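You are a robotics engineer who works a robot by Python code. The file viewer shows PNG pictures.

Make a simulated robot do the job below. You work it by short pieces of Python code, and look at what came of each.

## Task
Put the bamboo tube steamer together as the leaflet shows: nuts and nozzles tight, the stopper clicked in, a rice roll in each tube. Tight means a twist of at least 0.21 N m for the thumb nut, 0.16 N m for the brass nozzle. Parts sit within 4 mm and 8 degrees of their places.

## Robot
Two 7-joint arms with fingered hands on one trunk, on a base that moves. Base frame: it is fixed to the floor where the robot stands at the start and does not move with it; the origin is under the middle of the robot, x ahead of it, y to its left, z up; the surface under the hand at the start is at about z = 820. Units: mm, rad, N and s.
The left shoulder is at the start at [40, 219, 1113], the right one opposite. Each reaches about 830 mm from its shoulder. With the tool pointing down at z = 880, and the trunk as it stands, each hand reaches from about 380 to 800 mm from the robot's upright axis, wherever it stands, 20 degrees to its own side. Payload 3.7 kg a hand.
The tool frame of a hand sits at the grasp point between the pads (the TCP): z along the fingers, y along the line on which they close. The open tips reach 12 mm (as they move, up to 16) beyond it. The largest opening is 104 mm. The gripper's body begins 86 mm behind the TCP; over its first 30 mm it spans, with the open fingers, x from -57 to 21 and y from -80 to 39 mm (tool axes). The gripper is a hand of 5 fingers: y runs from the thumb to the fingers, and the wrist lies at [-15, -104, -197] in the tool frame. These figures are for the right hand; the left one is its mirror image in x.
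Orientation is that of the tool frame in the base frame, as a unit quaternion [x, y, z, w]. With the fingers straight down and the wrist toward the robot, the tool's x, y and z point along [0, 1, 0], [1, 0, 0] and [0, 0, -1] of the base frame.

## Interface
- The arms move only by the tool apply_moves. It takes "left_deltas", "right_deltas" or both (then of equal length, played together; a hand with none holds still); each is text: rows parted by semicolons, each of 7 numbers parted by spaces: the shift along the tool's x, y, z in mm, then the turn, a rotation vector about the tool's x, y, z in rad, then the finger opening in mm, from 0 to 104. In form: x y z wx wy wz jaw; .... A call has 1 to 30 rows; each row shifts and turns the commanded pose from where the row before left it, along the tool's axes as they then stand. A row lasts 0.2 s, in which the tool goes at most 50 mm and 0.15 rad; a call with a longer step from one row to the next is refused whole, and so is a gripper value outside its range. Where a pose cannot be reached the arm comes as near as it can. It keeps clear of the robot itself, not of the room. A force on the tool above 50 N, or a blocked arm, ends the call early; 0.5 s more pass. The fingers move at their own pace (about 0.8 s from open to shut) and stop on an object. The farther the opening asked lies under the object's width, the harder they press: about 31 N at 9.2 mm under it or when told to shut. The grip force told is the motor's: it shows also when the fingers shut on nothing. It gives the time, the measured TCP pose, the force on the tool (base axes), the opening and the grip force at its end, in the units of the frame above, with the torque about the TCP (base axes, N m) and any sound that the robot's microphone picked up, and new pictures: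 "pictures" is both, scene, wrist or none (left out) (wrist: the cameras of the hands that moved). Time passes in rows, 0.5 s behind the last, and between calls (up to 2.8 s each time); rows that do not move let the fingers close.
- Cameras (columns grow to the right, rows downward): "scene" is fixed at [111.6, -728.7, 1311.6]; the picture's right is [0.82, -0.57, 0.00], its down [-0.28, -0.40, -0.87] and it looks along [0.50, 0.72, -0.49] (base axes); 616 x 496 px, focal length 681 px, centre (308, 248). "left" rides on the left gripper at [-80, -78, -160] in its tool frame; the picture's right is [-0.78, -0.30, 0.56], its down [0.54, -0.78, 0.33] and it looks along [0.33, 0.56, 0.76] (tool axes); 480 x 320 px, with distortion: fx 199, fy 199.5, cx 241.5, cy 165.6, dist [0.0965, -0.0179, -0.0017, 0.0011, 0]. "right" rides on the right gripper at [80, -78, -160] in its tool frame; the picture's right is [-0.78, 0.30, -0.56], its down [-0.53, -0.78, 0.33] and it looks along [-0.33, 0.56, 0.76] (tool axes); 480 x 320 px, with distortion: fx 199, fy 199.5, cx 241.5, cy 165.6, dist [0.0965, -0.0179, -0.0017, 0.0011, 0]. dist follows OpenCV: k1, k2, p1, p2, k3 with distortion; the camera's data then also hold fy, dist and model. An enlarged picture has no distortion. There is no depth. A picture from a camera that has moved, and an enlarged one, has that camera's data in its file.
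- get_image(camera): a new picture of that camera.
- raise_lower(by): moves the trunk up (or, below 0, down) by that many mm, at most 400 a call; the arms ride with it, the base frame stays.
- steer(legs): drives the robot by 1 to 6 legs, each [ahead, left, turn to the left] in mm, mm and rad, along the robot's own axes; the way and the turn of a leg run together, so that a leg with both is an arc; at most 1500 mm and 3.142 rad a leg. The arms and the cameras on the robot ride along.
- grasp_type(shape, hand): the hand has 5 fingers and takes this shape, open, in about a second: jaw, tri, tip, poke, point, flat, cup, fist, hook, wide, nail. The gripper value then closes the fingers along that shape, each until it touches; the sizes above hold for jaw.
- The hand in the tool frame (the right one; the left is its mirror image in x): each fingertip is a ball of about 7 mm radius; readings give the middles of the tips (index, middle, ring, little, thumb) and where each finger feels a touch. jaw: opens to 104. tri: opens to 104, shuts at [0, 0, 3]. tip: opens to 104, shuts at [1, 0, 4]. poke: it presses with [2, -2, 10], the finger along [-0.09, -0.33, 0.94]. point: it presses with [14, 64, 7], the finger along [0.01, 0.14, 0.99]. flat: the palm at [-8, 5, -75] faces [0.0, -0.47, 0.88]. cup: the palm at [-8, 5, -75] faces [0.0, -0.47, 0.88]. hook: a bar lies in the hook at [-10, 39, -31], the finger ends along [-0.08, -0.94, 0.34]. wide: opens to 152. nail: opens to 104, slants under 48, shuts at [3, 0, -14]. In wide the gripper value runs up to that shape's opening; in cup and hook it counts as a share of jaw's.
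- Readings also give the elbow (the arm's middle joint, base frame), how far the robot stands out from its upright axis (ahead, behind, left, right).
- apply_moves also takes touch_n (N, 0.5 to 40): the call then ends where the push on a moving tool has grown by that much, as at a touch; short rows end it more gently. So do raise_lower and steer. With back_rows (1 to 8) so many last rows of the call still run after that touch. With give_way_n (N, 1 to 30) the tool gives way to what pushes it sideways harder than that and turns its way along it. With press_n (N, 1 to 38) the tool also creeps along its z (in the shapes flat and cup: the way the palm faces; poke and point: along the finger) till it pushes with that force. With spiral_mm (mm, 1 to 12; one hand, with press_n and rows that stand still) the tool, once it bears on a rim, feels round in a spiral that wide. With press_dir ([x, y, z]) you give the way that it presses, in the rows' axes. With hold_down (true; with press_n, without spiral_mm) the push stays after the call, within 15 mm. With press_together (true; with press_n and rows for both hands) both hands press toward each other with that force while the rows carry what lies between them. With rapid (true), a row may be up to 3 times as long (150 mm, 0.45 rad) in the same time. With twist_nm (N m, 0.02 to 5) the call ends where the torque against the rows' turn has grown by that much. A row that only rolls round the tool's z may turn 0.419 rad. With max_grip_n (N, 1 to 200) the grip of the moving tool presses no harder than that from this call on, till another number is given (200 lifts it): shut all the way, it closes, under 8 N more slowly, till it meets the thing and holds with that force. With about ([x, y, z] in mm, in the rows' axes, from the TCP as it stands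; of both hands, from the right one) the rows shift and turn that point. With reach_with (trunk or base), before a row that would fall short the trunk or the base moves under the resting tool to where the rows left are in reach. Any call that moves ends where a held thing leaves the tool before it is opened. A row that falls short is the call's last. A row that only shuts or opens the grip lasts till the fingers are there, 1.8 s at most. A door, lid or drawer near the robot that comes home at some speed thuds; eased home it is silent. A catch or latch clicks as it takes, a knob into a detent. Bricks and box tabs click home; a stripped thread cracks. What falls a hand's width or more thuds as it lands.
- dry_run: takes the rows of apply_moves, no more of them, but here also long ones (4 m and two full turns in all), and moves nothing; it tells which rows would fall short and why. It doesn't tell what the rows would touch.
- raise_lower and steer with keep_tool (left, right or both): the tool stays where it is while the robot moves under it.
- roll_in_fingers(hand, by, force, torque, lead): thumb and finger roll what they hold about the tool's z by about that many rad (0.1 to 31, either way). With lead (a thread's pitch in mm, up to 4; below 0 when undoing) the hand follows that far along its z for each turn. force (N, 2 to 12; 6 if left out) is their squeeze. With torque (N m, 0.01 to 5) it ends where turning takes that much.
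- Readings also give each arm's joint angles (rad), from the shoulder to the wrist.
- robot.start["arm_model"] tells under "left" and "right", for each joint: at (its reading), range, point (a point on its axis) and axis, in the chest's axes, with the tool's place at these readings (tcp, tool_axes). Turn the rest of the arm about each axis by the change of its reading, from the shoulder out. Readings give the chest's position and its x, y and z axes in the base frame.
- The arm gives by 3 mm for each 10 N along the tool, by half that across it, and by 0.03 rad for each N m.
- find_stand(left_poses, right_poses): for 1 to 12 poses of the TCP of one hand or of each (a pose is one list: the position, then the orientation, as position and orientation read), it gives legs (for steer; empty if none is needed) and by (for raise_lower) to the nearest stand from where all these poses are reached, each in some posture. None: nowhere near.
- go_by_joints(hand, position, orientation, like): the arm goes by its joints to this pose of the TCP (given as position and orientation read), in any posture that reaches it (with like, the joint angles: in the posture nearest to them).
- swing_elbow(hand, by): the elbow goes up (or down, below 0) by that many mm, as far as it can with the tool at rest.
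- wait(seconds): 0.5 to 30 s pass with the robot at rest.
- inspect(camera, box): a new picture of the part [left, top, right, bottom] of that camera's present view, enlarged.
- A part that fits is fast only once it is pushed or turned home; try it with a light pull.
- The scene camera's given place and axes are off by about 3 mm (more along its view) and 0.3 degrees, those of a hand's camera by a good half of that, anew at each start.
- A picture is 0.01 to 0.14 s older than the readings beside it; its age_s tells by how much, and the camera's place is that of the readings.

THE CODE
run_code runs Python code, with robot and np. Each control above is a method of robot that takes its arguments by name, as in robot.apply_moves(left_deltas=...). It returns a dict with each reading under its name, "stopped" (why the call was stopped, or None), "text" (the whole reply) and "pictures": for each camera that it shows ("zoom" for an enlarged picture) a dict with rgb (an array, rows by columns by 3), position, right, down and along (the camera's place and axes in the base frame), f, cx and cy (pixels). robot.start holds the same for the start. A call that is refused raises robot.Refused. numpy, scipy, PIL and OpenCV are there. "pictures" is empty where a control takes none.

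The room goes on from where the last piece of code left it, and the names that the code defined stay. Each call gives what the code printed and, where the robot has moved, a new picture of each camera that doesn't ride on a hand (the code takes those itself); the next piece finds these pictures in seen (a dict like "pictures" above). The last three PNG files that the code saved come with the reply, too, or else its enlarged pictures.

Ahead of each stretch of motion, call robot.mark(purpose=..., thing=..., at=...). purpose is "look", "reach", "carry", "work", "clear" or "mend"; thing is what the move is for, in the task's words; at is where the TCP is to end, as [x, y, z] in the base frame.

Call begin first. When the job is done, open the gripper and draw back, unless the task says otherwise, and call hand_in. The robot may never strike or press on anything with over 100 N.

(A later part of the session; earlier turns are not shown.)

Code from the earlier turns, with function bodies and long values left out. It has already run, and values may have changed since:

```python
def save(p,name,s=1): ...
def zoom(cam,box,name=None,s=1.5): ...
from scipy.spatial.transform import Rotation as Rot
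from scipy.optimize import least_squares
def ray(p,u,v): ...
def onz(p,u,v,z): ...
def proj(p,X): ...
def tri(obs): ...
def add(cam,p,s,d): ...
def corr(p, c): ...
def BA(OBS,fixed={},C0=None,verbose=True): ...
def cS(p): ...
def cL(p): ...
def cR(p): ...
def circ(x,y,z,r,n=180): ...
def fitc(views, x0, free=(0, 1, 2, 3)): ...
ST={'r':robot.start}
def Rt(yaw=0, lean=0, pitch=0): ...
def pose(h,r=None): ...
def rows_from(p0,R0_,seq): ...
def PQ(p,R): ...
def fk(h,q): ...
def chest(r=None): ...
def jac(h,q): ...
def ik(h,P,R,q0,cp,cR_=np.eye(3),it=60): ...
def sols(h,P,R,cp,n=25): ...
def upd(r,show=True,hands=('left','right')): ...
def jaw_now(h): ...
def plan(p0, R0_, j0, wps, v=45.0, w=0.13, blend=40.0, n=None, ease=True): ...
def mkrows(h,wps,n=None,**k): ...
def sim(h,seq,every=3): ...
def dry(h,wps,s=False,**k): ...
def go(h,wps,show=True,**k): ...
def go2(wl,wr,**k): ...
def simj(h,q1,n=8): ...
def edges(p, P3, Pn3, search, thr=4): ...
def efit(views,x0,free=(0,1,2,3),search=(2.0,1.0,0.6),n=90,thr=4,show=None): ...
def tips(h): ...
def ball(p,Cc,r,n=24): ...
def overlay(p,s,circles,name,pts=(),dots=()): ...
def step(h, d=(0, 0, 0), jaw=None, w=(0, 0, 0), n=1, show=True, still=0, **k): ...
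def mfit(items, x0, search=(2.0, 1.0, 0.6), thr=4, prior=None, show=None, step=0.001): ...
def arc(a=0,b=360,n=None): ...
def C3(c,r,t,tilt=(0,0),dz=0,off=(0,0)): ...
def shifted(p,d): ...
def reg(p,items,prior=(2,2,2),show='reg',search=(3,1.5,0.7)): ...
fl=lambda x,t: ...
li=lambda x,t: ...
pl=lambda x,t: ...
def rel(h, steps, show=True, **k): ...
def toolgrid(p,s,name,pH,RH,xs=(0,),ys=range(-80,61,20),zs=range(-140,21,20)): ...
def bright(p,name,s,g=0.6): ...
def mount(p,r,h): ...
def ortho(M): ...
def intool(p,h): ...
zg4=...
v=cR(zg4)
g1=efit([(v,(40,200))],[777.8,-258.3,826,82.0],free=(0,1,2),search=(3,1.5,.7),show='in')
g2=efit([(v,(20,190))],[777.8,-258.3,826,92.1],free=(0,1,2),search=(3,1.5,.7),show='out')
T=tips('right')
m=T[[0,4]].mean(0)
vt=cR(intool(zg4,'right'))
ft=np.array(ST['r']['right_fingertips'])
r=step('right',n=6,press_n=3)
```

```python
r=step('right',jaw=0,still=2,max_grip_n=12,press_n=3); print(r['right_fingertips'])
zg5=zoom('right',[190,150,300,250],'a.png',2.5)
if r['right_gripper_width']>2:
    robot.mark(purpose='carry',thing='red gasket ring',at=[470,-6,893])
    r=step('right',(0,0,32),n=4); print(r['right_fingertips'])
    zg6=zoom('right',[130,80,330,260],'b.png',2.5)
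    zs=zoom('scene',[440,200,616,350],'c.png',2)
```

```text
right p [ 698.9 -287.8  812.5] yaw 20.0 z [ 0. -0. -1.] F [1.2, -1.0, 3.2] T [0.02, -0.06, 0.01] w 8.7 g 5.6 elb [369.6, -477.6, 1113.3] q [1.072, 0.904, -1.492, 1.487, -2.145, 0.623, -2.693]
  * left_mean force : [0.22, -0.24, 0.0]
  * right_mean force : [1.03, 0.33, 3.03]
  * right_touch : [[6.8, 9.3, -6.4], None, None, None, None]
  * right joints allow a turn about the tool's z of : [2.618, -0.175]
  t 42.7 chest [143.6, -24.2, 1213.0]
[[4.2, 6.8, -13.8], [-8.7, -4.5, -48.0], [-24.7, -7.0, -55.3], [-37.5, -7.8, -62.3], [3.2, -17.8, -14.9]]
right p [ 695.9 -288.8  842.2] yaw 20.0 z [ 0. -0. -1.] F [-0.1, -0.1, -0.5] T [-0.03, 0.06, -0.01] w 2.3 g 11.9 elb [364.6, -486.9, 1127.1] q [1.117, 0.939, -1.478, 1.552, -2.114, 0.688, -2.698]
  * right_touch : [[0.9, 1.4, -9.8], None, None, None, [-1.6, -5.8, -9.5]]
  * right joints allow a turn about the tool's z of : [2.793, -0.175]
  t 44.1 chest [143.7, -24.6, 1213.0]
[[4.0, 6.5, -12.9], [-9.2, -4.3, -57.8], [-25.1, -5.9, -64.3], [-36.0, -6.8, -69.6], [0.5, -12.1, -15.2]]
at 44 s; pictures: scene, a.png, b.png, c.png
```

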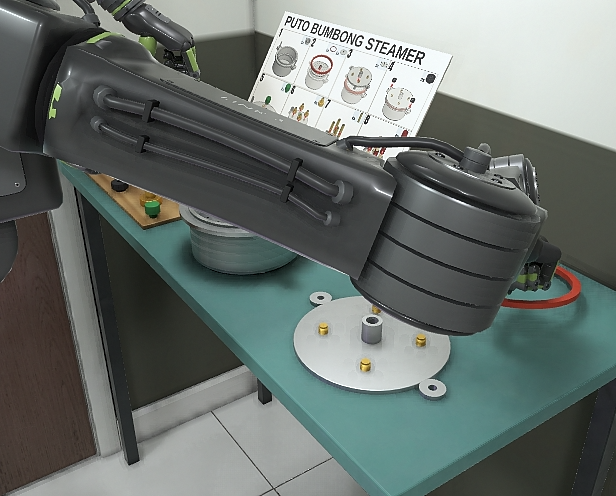

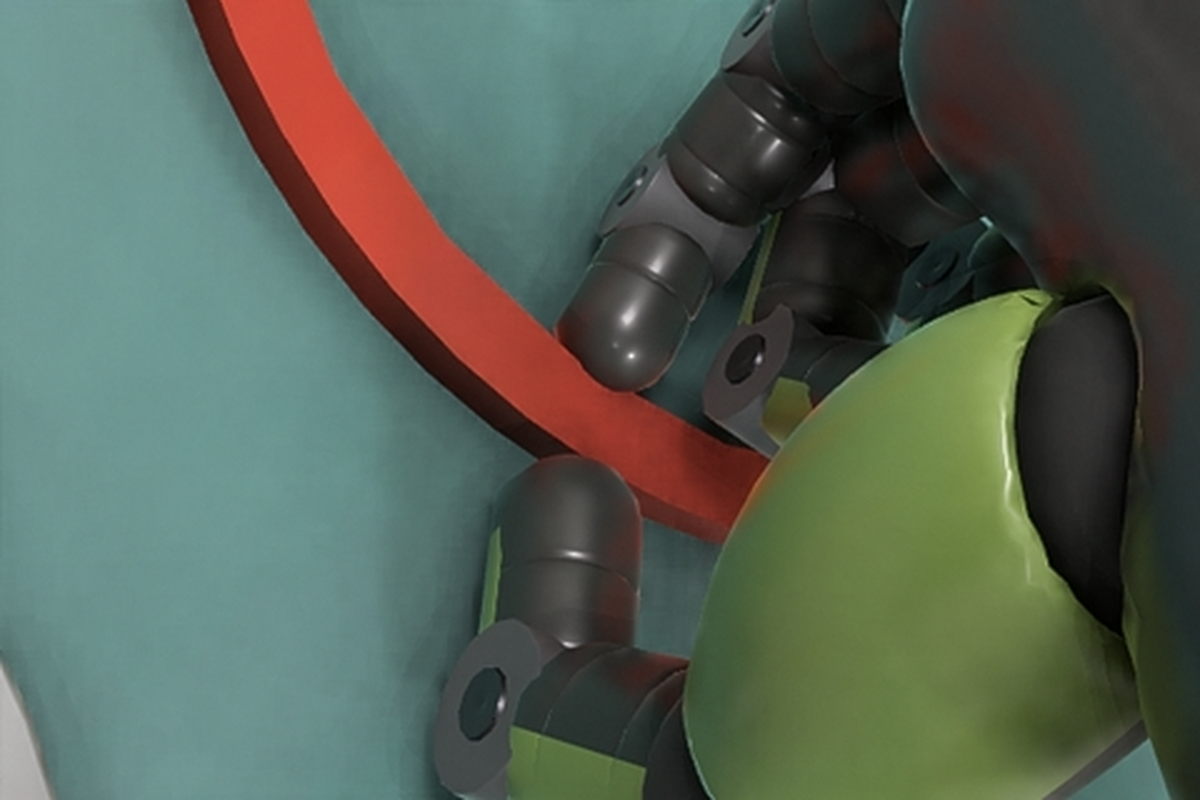

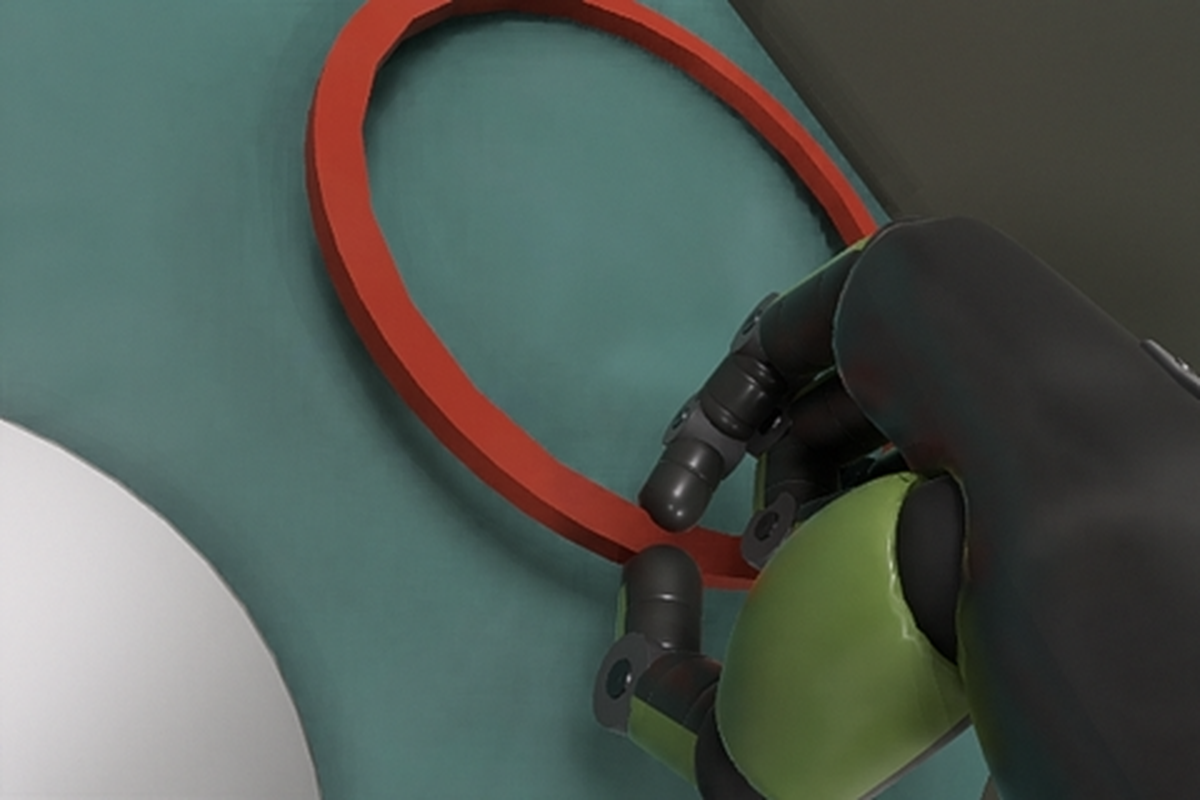

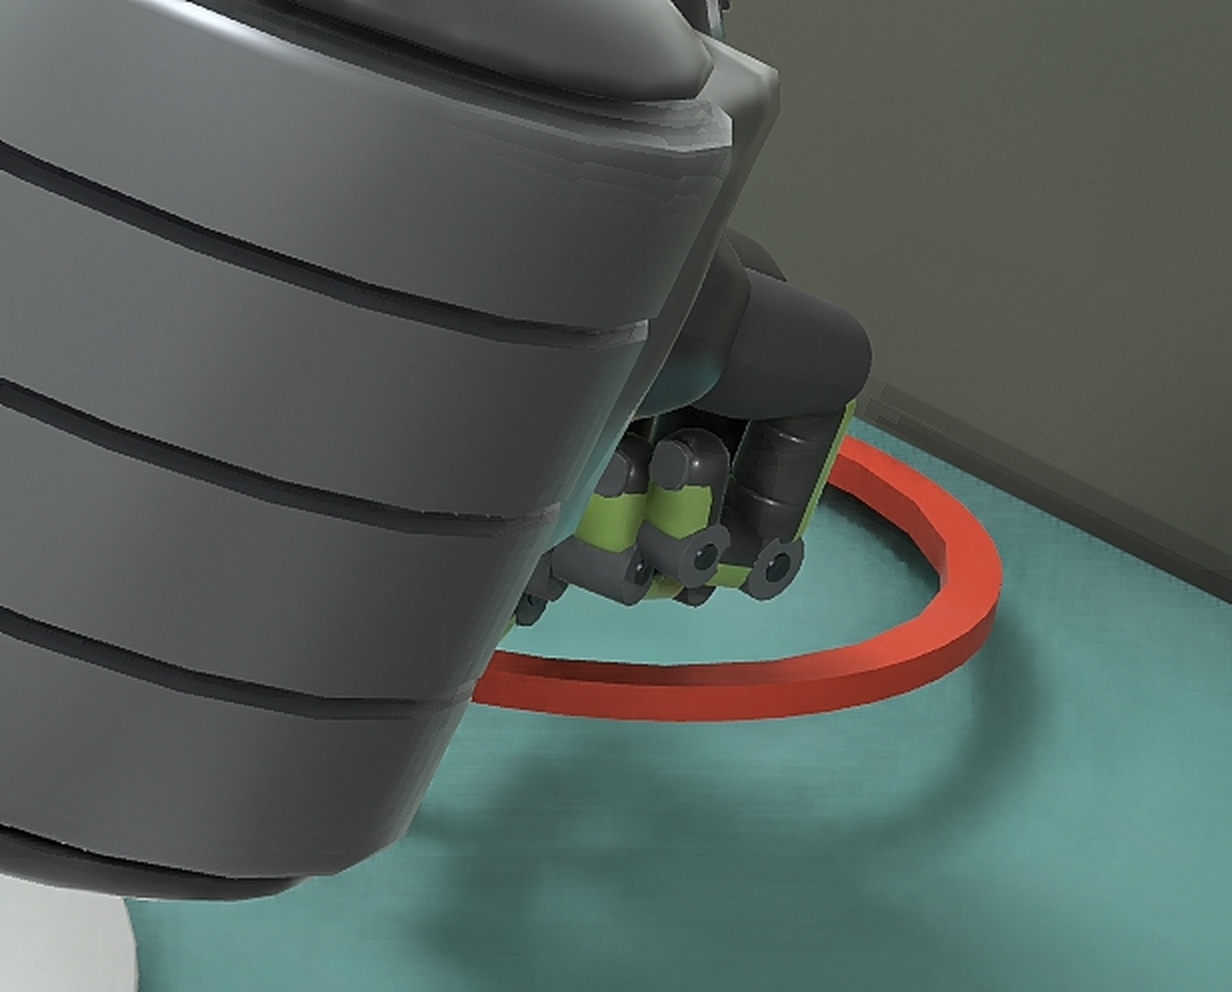

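```python
def redmask(p):
    a=p['rgb'].astype(float); return (a[...,0]-np.maximum(a[...,1],a[...,2]))
def ringpts(x,r,dz,t): return C3(x,r,t,tilt=x[3:5],dz=dz)
# coarse fit from hand-picked points of the top face
def ptfit(views,x0,prior=None):
    def res(x):
        r=[]
        for p,s,rr,dz,pts in views:
            P=proj(p,ringpts(x,rr,dz,np.linspace(0,2*np.pi,1440,endpoint=False)))*s
            for q in pts:
                d=np.linalg.norm(P-q,axis=1); i=d.argmin(); t=P[(i+1)%1440]-P[i-1]; t/=np.linalg.norm(t)
                r.append((t[0]*(q[1]-P[i,1])-t[1]*(q[0]-P[i,0]))/s*np.linalg.norm(x[:3]-p['position'])/p['f'])
        if prior is not None: r+=list((x-np.array(x0))/np.array(prior)*0.2)
        return np.array(r)
    s=least_squares(res,np.array(x0,float),x_scale=1.0,diff_step=None); return s.x,np.abs(s.fun).max()
v=cR(zg6); w=cS(zs)
xr,e=ptfit([(v,2.5,82,0,[(363,130),(372,205),(410,295),(477,392),(560,465),(378,65)]),(v,2.5,92,0,[(870,226),(800,122),(660,15)]),(w,2,92,0,[(1001,580),(700,685),(900,462),(950,642)]),(w,2,82,0,[(945,545),(650,664),(860,487)])],[775,-255,842,0,8.]); print(xr,e)
print('lowest',ringpts(xr,92,-6,arc())[:,2].min())
overlay(v,2.5,[],'a.png',dots=[ringpts(xr,82,0,arc()),ringpts(xr,92,0,arc())]); overlay(w,2,[],'b.png',dots=[ringpts(xr,82,0,arc()),ringpts(xr,92,0,arc())])
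zg5=zoom('right',[215,175,275,235]); bright(zg5,'c.png',2.5)
```

```text
[ 764.3  -244.58  844.11   -5.78    8.19] 2.7640651129503415
lowest 822.1949851483872
at 44 s; pictures: a.png, b.png, c.png
```

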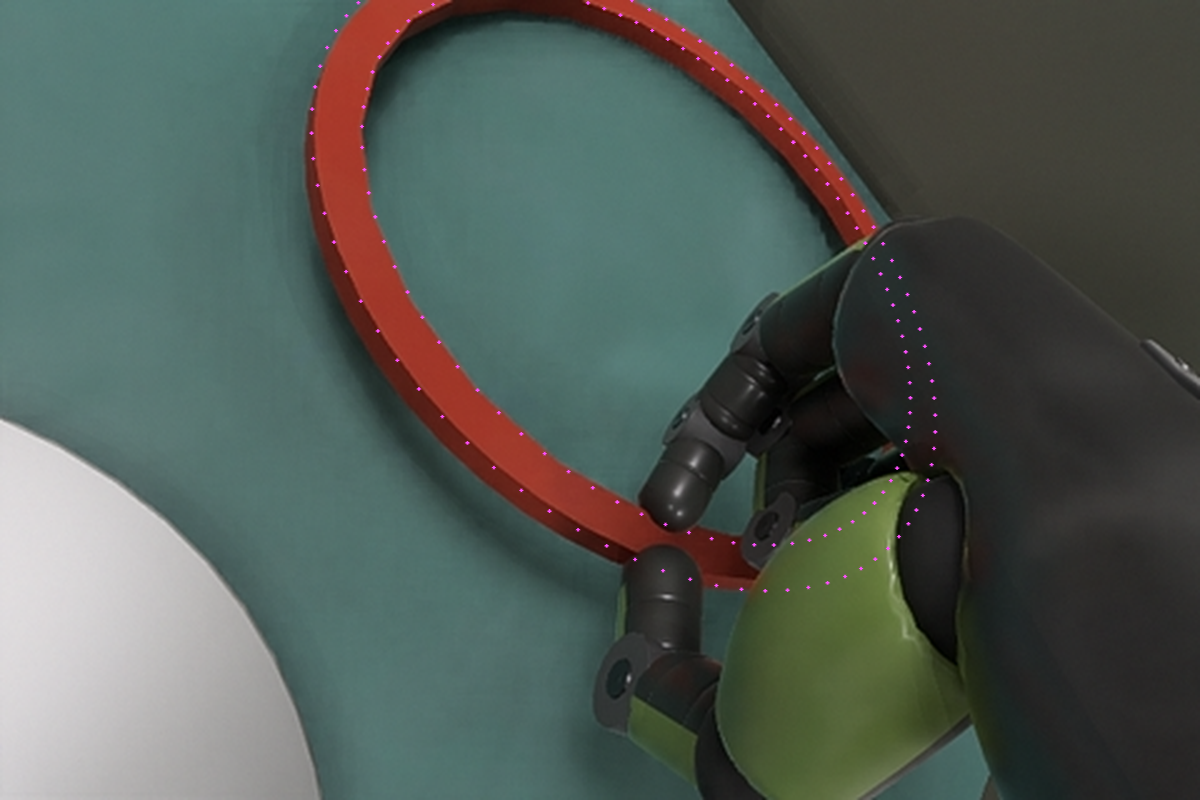

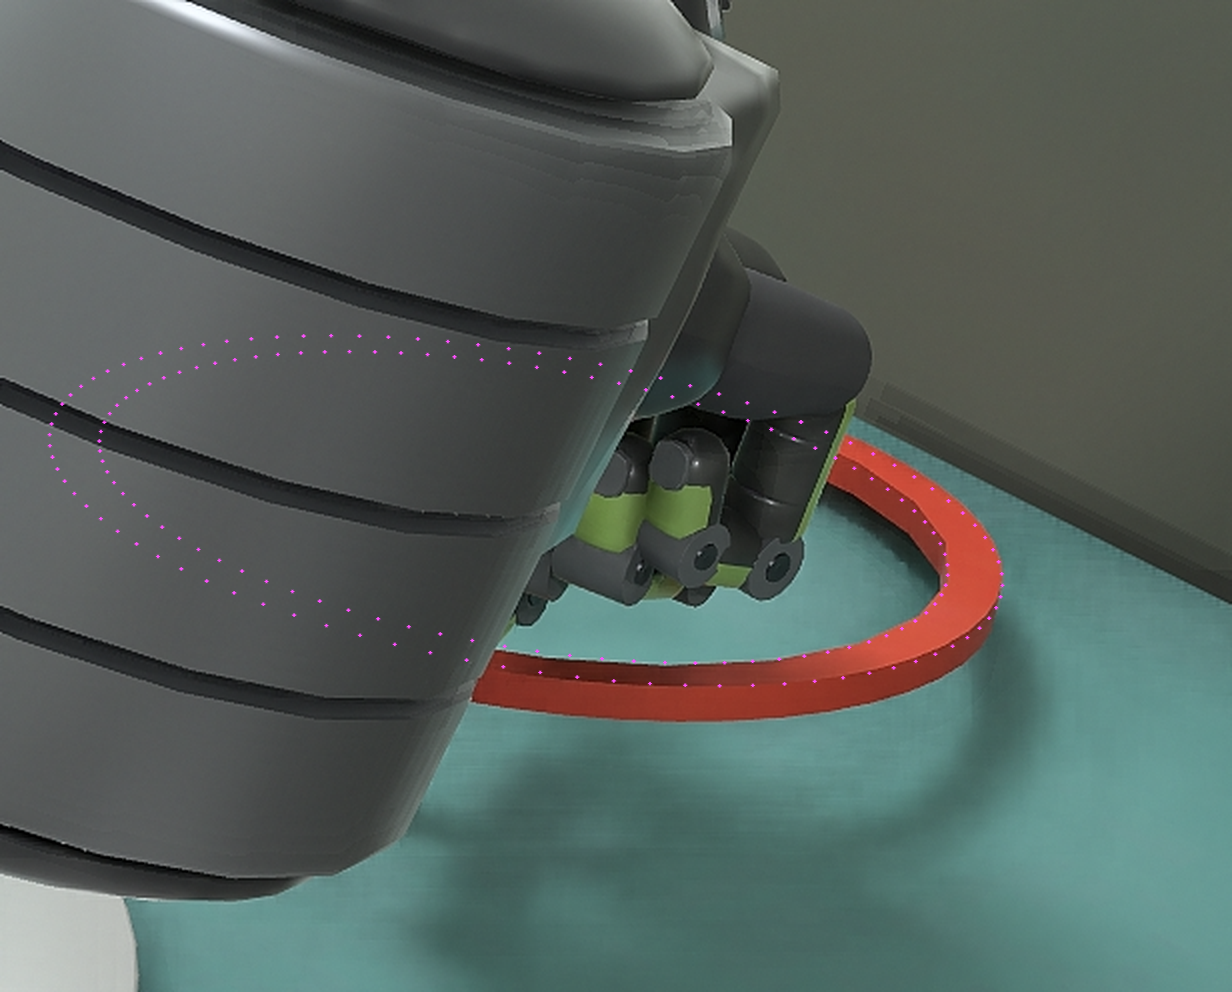

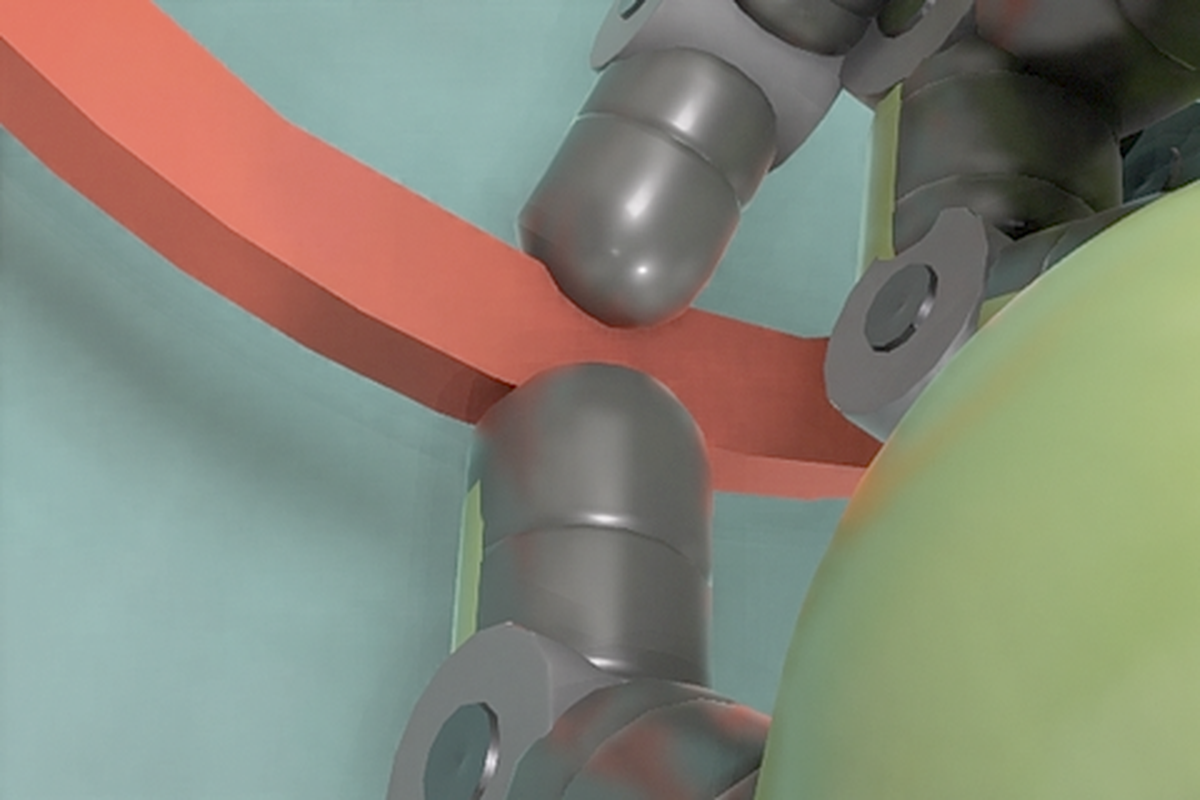

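```python
ax=np.array([np.sin(np.radians(33)),-np.cos(np.radians(33)),0])
r=rel('right',[((0,0,0),),((0,0,0),)]+[((-2,0,3),ax*np.radians(3))]*4+[((0,0,0),)]*2,max_grip_n=22); print(r['right_fingertips'])
zg6=zoom('right',[130,60,330,260],'a.png',2.5)
zs=zoom('scene',[440,200,616,350],'b.png',2)
```

```text
right p [ 689.5 -288.4  856.6] yaw 19.6 z [ 0.17  0.12 -0.98] F [0.0, -0.3, -0.5] T [0.03, 0.07, 0.01] w 0.6 g 21.9 elb [329.9, -509.0, 1122.8] q [0.993, 1.054, -1.403, 1.669, -2.306, 0.461, -2.539]
  * left_mean force : [0.02, -0.31, -0.11]
  * right_mean force : [0.4, -0.04, 0.06]
  * right_touch : [[0.6, 1.1, -8.3], None, None, None, [-0.4, -7.0, -8.6]]
  * right joints allow a turn about the tool's z of : [6.283, 0.0]
  t 45.9 chest [143.5, -24.7, 1213.0]
[[4.0, 6.5, -12.9], [-8.9, -2.8, -58.4], [-25.1, -3.4, -65.4], [-37.8, -4.2, -70.2], [2.0, -12.2, -15.4]]
at 46 s; pictures: scene, a.png, b.png
```

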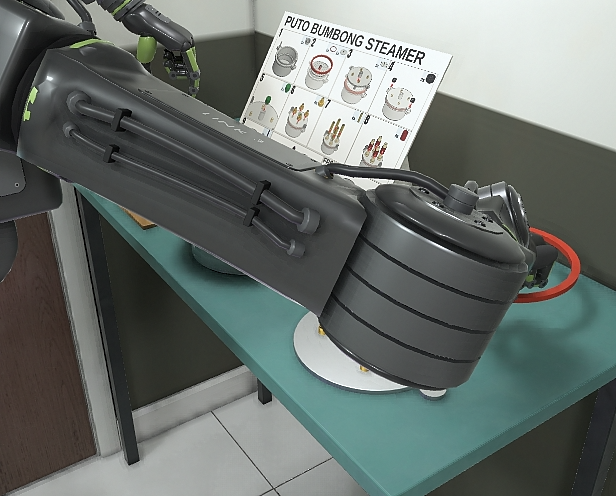

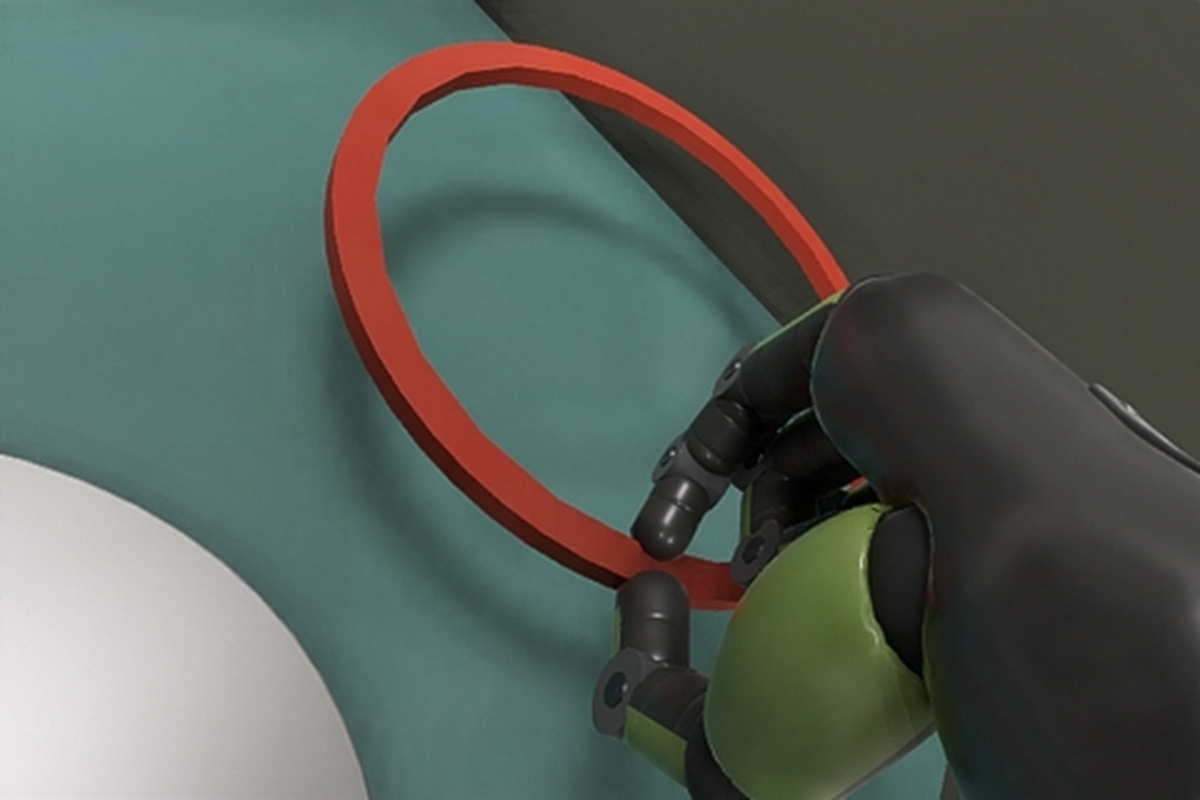

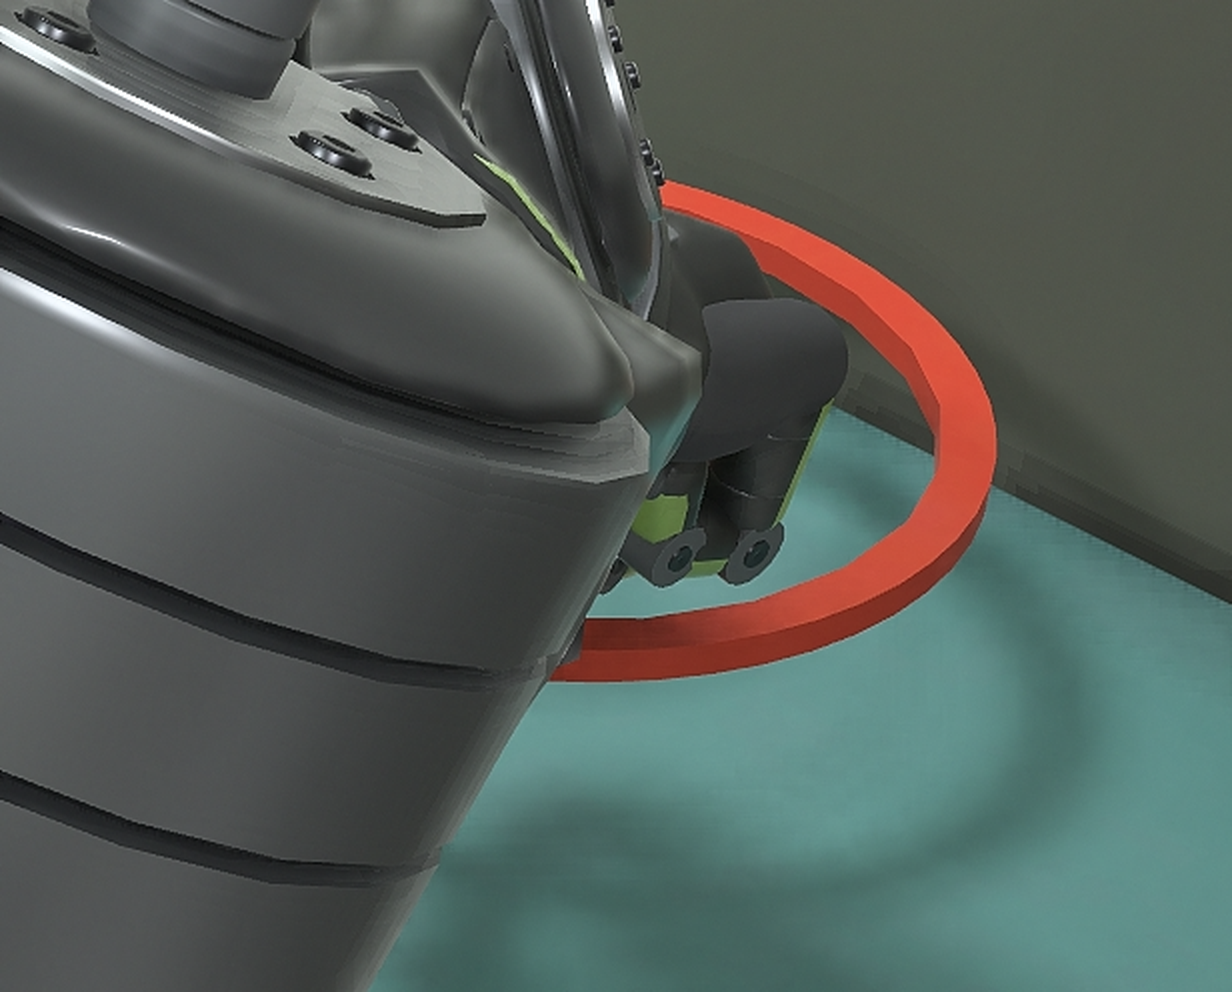

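```python
v=cR(zg6); w=cS(zs)
xr,e=ptfit([(v,2.5,82,0,[(376,200),(388,282),(423,357),(485,435),(560,500),(385,140),(420,97),(470,73),(600,90),(700,140),(830,293)]),(v,2.5,92,0,[(848,286),(750,165),(620,72),(480,41)]),(w,2,92,0,[(997,440),(620,650),(900,283),(900,585),(700,190)]),(w,2,82,0,[(940,410),(640,620),(860,297),(910,520)])],[760,-245,870,0,0.]); print(xr,e)
def ringitems(p,x0,vis=None):
    return [(p,(lambda x,t:ringpts(x,92,0,t)),vis if vis is not None else arc()),(p,(lambda x,t:ringpts(x,82,0,t)),vis if vis is not None else arc())]
xr=mfit(ringitems(v,xr,arc(10,195))+ringitems(w,xr,arc(-95,30)),xr,search=(1.5,1,0.7),show='ring')
overlay(v,2.5,[],'a.png',dots=[ringpts(xr,82,0,arc()),ringpts(xr,92,0,arc())]); overlay(w,2,[],'b.png',dots=[ringpts(xr,82,0,arc()),ringpts(xr,92,0,arc())])
p,R=pose('right')
Rr=Rot.from_rotvec(np.radians([xr[3],xr[4],0])); ring_c=R.inv().apply(xr[:3]-p); ring_n=R.inv().apply(Rr.apply([0,0,1])); print(ring_c,ring_n)
```

```text
[ 759.19 -241.75  871.35    0.79   -2.88] 1.3199434844176456
ring [ 758.31 -243.26  873.31    0.42   -2.94] [(46, 0.07), (46, 0.12), (5, 0.32), (5, 0.07)]
[19.42 81.69  0.87] [ 0.06  0.15 -0.99]
at 46 s; pictures: a.png, b.png
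```

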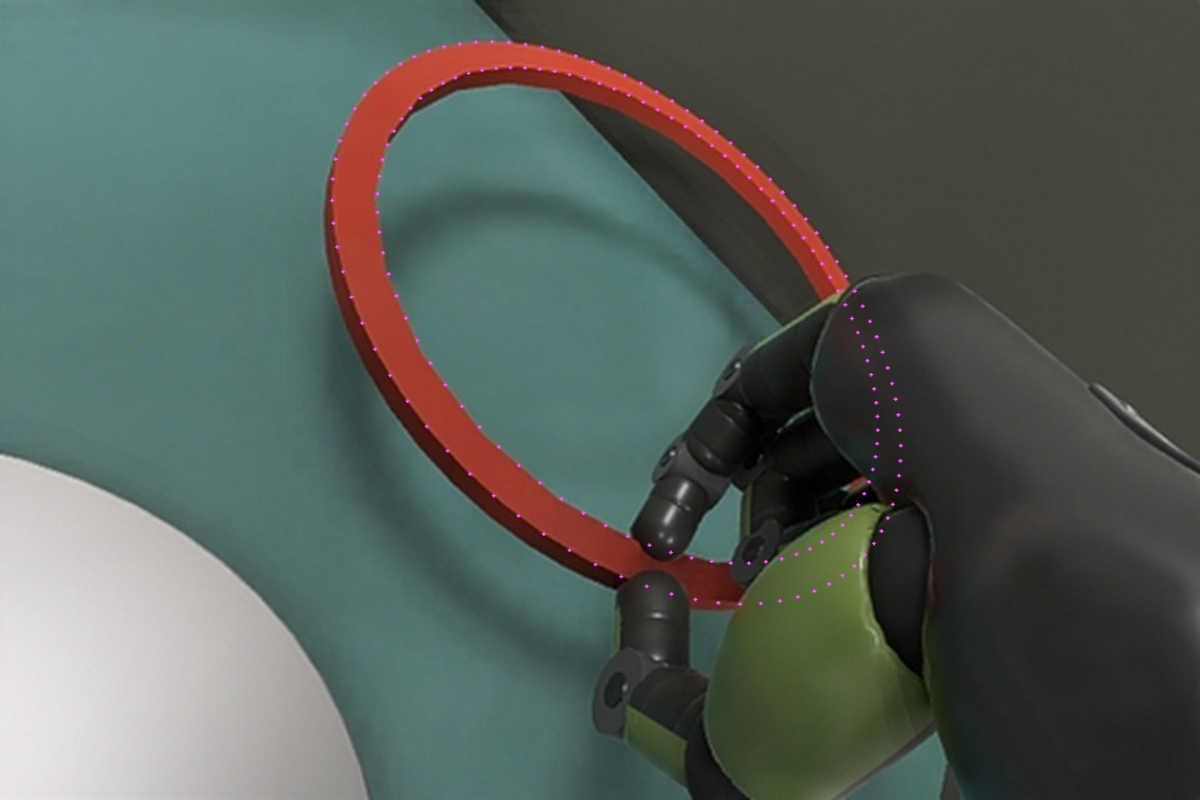

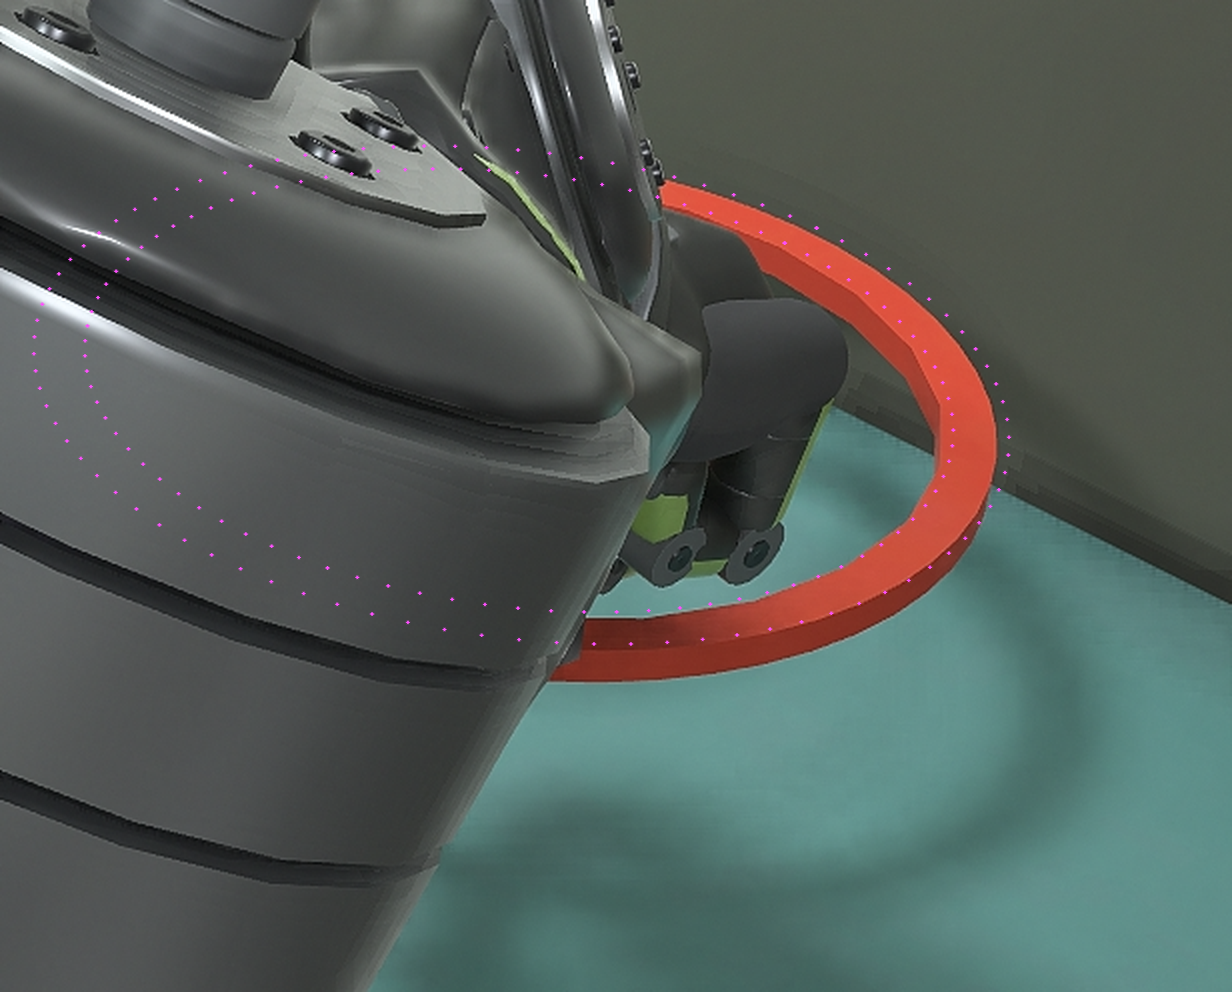

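```python
def align(n,to=(0,0,1.)):
    n=np.array(n)/np.linalg.norm(n); a=np.cross(n,to); s=np.linalg.norm(a)
    return Rot.from_rotvec(a/s*np.arctan2(s,n@np.array(to))) if s>1e-9 else Rot.identity()
def Rz(d): return Rot.from_euler('z',d,degrees=True)
p,R=pose('right'); Rl=Rz(8)*align(R.apply(ring_n))*R
def tcp_for(c,R,cin): return np.array(c,float)-R.apply(cin)
wr=[(tcp_for([675,-200,955],Rl,ring_c),Rl,0,90),(tcp_for([545,35,958],Rl,ring_c),Rl,0,30),(tcp_for([536.3,50.1,941],Rl,ring_c),Rl,0)]
r=dry('right',wr,s=True,v=28)
if 'every row' in r['text']:
    robot.mark(purpose='carry',thing='red gasket ring',at=[float(a) for a in tcp_for([536.3,50.1,903],Rl,ring_c)])
    r=go('right',wr,v=28)
    za=zoom('right',[100,60,330,280],'a.png',2.5); zb=zoom('left',[270,0,480,160],'b.png',2.5)
```

```text
16 rows: every row is in reach
   0 [ 682. -285.  865.] e0.2 elb [ 327. -515. 1125.] [ 1.01  1.07 -1.4   1.71 -2.3   0.49 -2.54]
   3 [ 631. -255.  915.] e0.0 elb [ 307. -531. 1149.] [ 1.08  1.17 -1.39  1.98 -2.24  0.63 -2.53]
   6 [ 581. -196.  942.] e0.0 elb [ 316. -526. 1146.] [ 1.08  1.14 -1.36  2.21 -2.38  0.83 -2.33]
   9 [ 539. -123.  944.] e0.0 elb [ 358. -492. 1114.] [ 1.04  0.94 -1.37  2.36 -2.58  1.1  -2.09]
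   12 [499. -49. 945.] e0.0 elb [ 407. -424. 1076.] [ 1.01  0.66 -1.42  2.41 -2.73  1.4  -1.93]
   15 [474.  -4. 928.] e0.2 elb [ 422. -372. 1048.] [ 0.96  0.47 -1.5   2.38 -2.86  1.53 -1.86]
STOPPED: stopped in row 4 (right hand): the held thing left the tool; the commanded pose is now the measured one
right p [ 663.1 -276.6  883.9] yaw 22.5 z [ 0.15  0.12 -0.98] F [0.7, -0.7, 0.3] T [-0.02, 0.0, 0.01] w 0.0 g 22.1 elb [316.3, -519.9, 1136.7] q [1.03, 1.124, -1.4, 1.817, -2.264, 0.534, -2.562]
  * right joints allow a turn about the tool's z of : [6.109, 0.0]
  * stopped in row 4 (right hand) : the held thing left the tool; the commanded pose is now the measured one
  t 47.0 chest [144.1, -24.9, 1213.0]
at 47 s; pictures: scene, a.png, b.png
```

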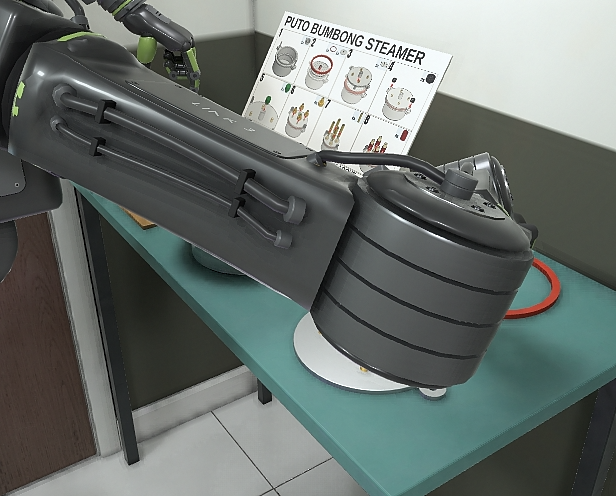

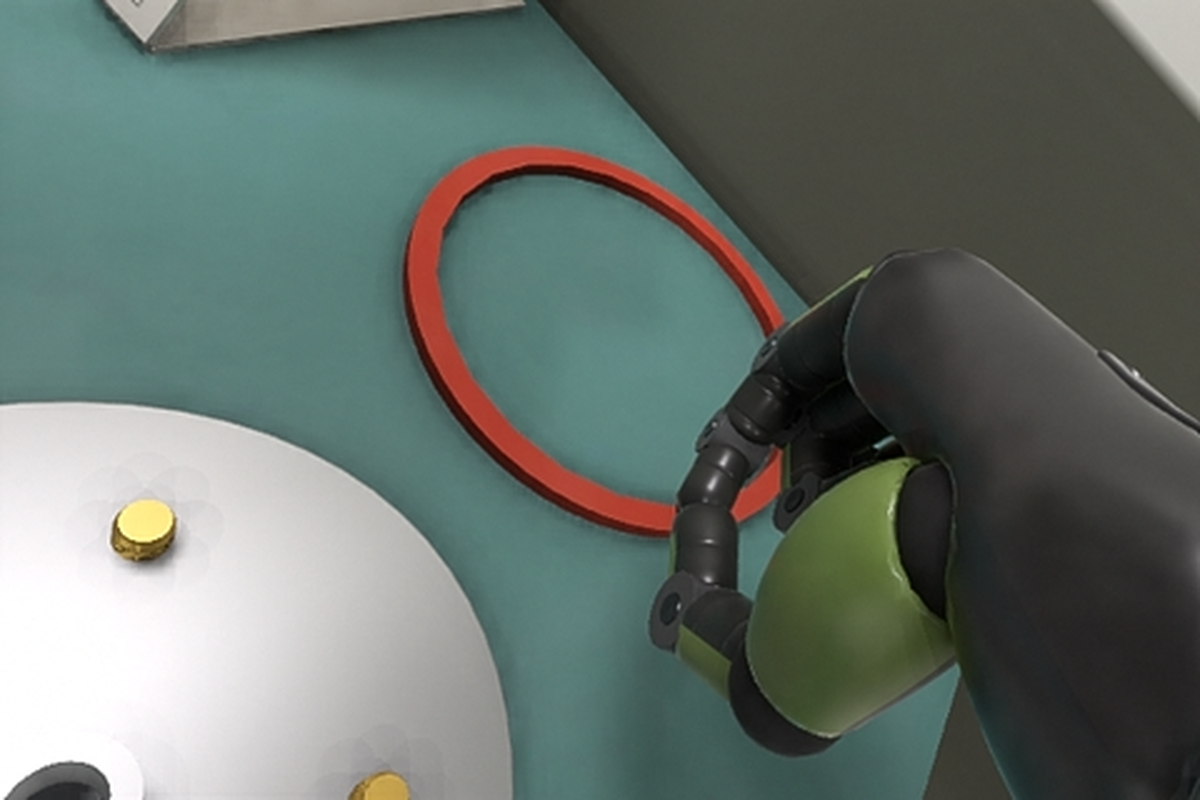

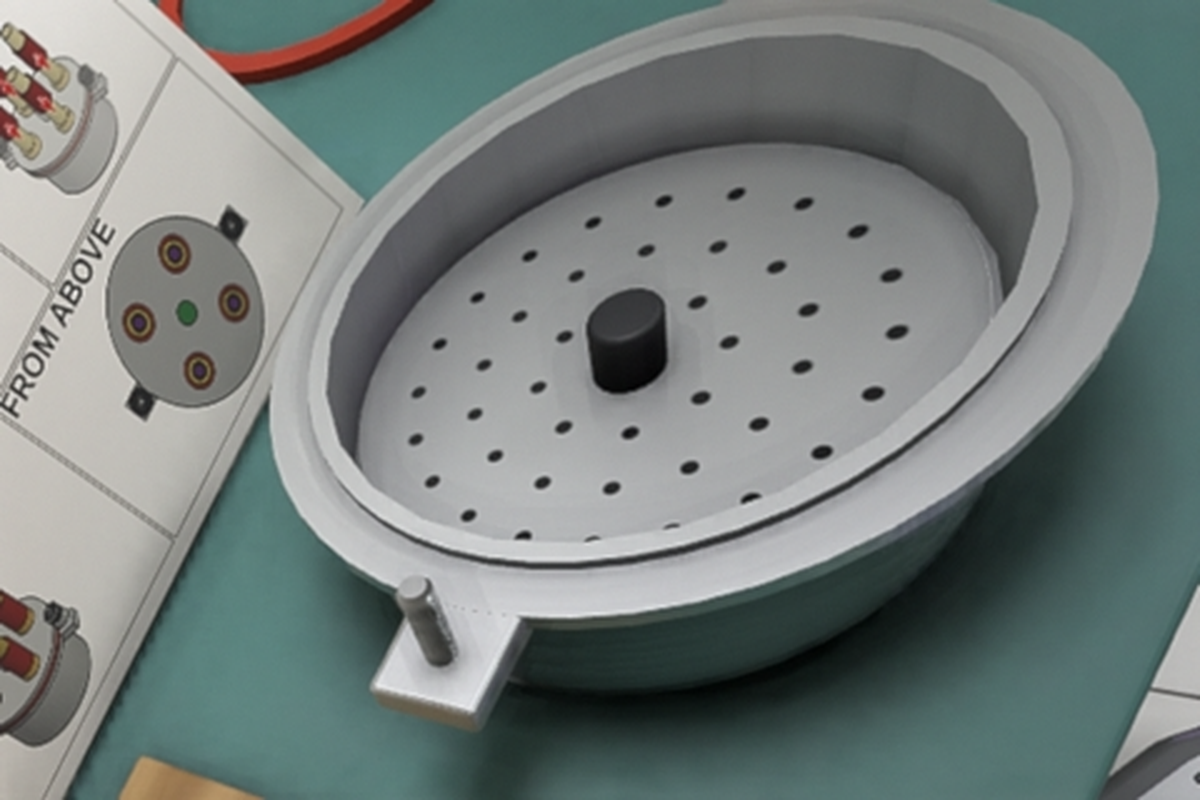

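```python
v=cR(za)
c=onz(v,600/2.5,335/2.5,826); print(c)
x0,e=fitc([(v,2.5,[(436,270),(465,200),(540,165),(462,360),(560,460),(650,502)])],[c[0],c[1],826,82],free=(0,1)); print(x0,e)
g1=efit([(v,(10,220))],x0,free=(0,1,2),search=(2,1.2,.7),show='in')
g2=efit([(v,(-20,200))],[*g1[:3],92.1],free=(0,1,2),search=(1.5,.7),show='out')
zs=zoom('scene',[480,230,580,330]); g3=efit([(cS(zs),(-80,30))],[*g1[:2],826,92.1],free=(0,1),search=(3,1.5,.7),show='scene')
for yg in (10,20,27):
    u=np.array([np.cos(np.radians(yg)),np.sin(np.radians(yg))]); gp=g2[:2]-87*u
    print(yg,gp,'thumb joint to lid edge',np.linalg.norm(gp-45*u-[543,-233.5])-92.5)
```

```text
[ 744.14 -213.63  826.  ]
[ 766.65 -216.79  826.     82.  ] 1.37
in [ 766.84 -216.51  825.4    82.  ] n [52] med 0.10 in 0.94
out [ 766.34 -216.87  826.     92.1 ] n [55] med 0.03 in 1.00
scene [ 766.11 -214.58  826.     92.1 ] n [22] med 0.03 in 1.00
10 [ 680.67 -231.98] thumb joint to lid edge 1.0610546889795955
20 [ 684.59 -246.63] thumb joint to lid edge 10.817831014831924
27 [ 688.83 -256.37] thumb joint to lid edge 21.75258838215491
at 47 s; pictures: 111_zoom.png
```

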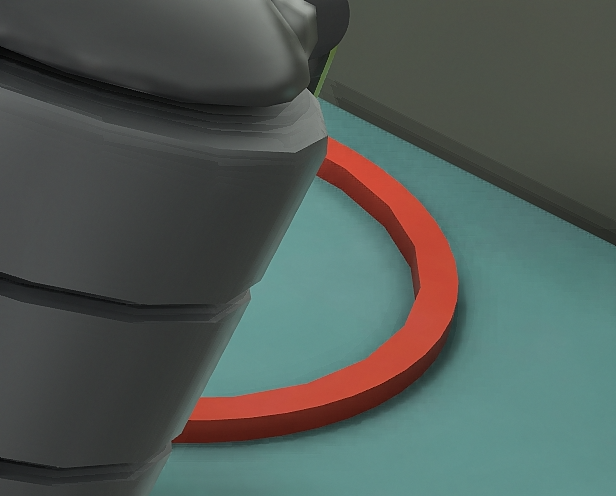

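```python
GAS=np.array([766.3,-216.2]); Rg=Rt(20)
gp=GAS-Rg.apply([17.5,84.0,0])[:2]; print(gp)
robot.mark(purpose='mend',thing='red gasket ring',at=[float(gp[0]),float(gp[1]),813])
wr=[([gp[0],gp[1],850],Rg,21,25),([gp[0],gp[1],817.5],Rg,21)]
r=dry('right',wr,v=25)
if 'every row' in r['text']:
    r=go('right',wr,v=25); print(r['right_fingertips'])
    zg4=zoom('right',[130,60,330,260])
    vt=cR(intool(zg4,'right'))
    ci=mfit([(vt,(lambda x,t:C3(x,92.1,t)),arc(-75,110)),(vt,(lambda x,t:C3(x,82,t)),arc(-75,110))],[17.5,84,-8.5],search=(3,1.5,.7),show='ring in tool')
    overlay(vt,2.5,[[*ci,92.1],[*ci,82]],'a.png')
```

```text
[ 693.35 -261.37]
5 rows: every row is in reach
right p [ 692.5 -260.8  817.2] yaw 20.0 z [ 0.01 -0.   -1.  ] F [0.4, 0.6, -0.5] T [-0.01, -0.01, -0.03] w 21.4 g 0.0 elb [373.4, -474.0, 1106.8] q [1.047, 0.874, -1.456, 1.543, -2.239, 0.686, -2.599]
  * right joints allow a turn about the tool's z of : [2.618, -0.175]
  t 48.3 chest [143.8, -24.4, 1213.0]
[[3.2, 18.1, -13.9], [-9.1, -4.2, -46.4], [-25.3, -5.7, -55.6], [-35.7, -7.2, -62.3], [2.4, -19.3, -14.9]]
ring in tool [17.77 84.92 -8.75] [(35, 0.03), (46, 0.11)]
at 48 s; pictures: scene, a.png
```

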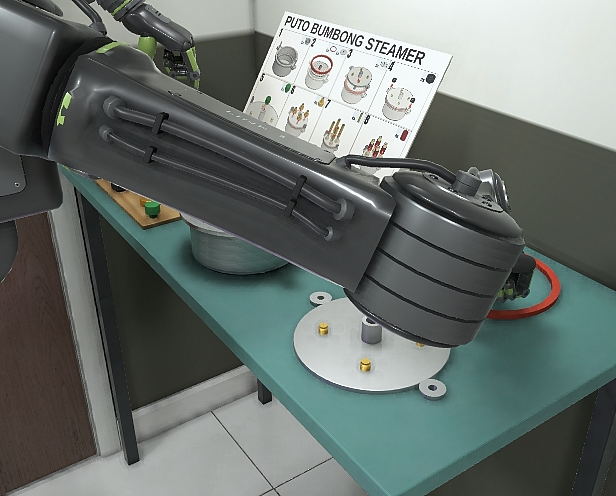

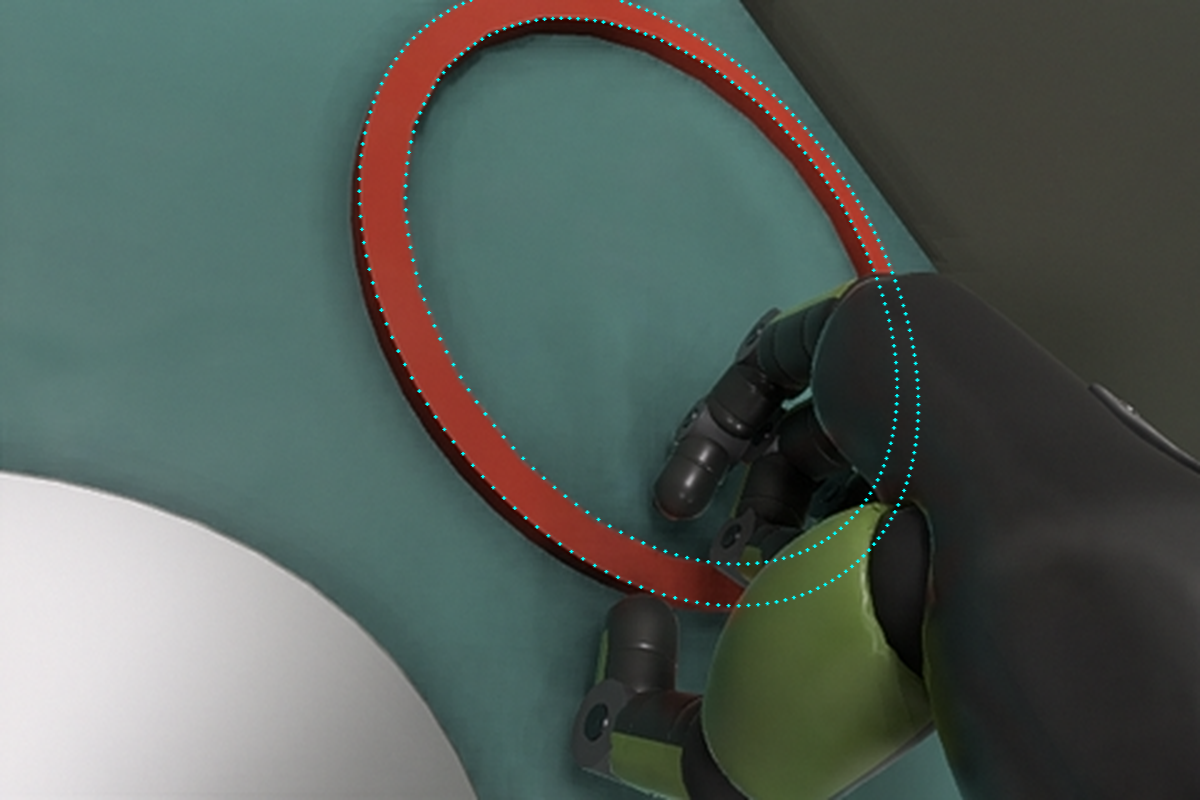

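```python
r=step('right',n=8,press_n=3)
r=step('right',jaw=0,still=7,max_grip_n=11,press_n=3); print(r['right_fingertips'])
zg5=zoom('right',[215,175,275,235]); bright(zg5,'a.png',2.5)
```

```text
right p [ 692.8 -261.4  812.4] yaw 20.0 z [ 0.01 -0.   -1.  ] F [0.6, -0.7, 2.7] T [0.04, -0.02, -0.03] w 21.7 g 0.0 elb [372.6, -471.0, 1104.9] q [1.038, 0.867, -1.456, 1.531, -2.246, 0.674, -2.597]
  * left_mean force : [0.0, 0.34, 0.23]
  * right_mean force : [0.06, -0.26, 1.37]
  * right_touch : [[6.1, 13.8, -8.0], None, None, None, [1.6, -19.6, -7.3]]
  * right joints allow a turn about the tool's z of : [2.618, -0.175]
  t 50.1 chest [143.3, -24.3, 1213.0]
right p [ 693.5 -259.8  813.5] yaw 20.0 z [ 0.01 -0.   -1.  ] F [-0.3, -0.5, 4.3] T [0.06, 0.02, 0.01] w 3.1 g 10.3 elb [371.1, -474.3, 1100.2] q [1.038, 0.869, -1.456, 1.531, -2.246, 0.674, -2.599]
  * left_mean force : [0.19, -0.13, 0.25]
  * right_mean force : [0.49, -0.03, 3.37]
  * right_touch : [[5.3, 0.7, -9.9], None, None, None, [5.0, -7.0, -12.9]]
  * right joints allow a turn about the tool's z of : [2.618, -0.175]
  t 52.2 chest [143.9, -23.9, 1212.8]
[[7.4, 5.2, -13.8], [-8.5, -3.9, -53.6], [-24.3, -7.2, -62.3], [-36.0, -7.9, -67.9], [2.3, -13.3, -15.4]]
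at 52 s; pictures: scene, a.png
```

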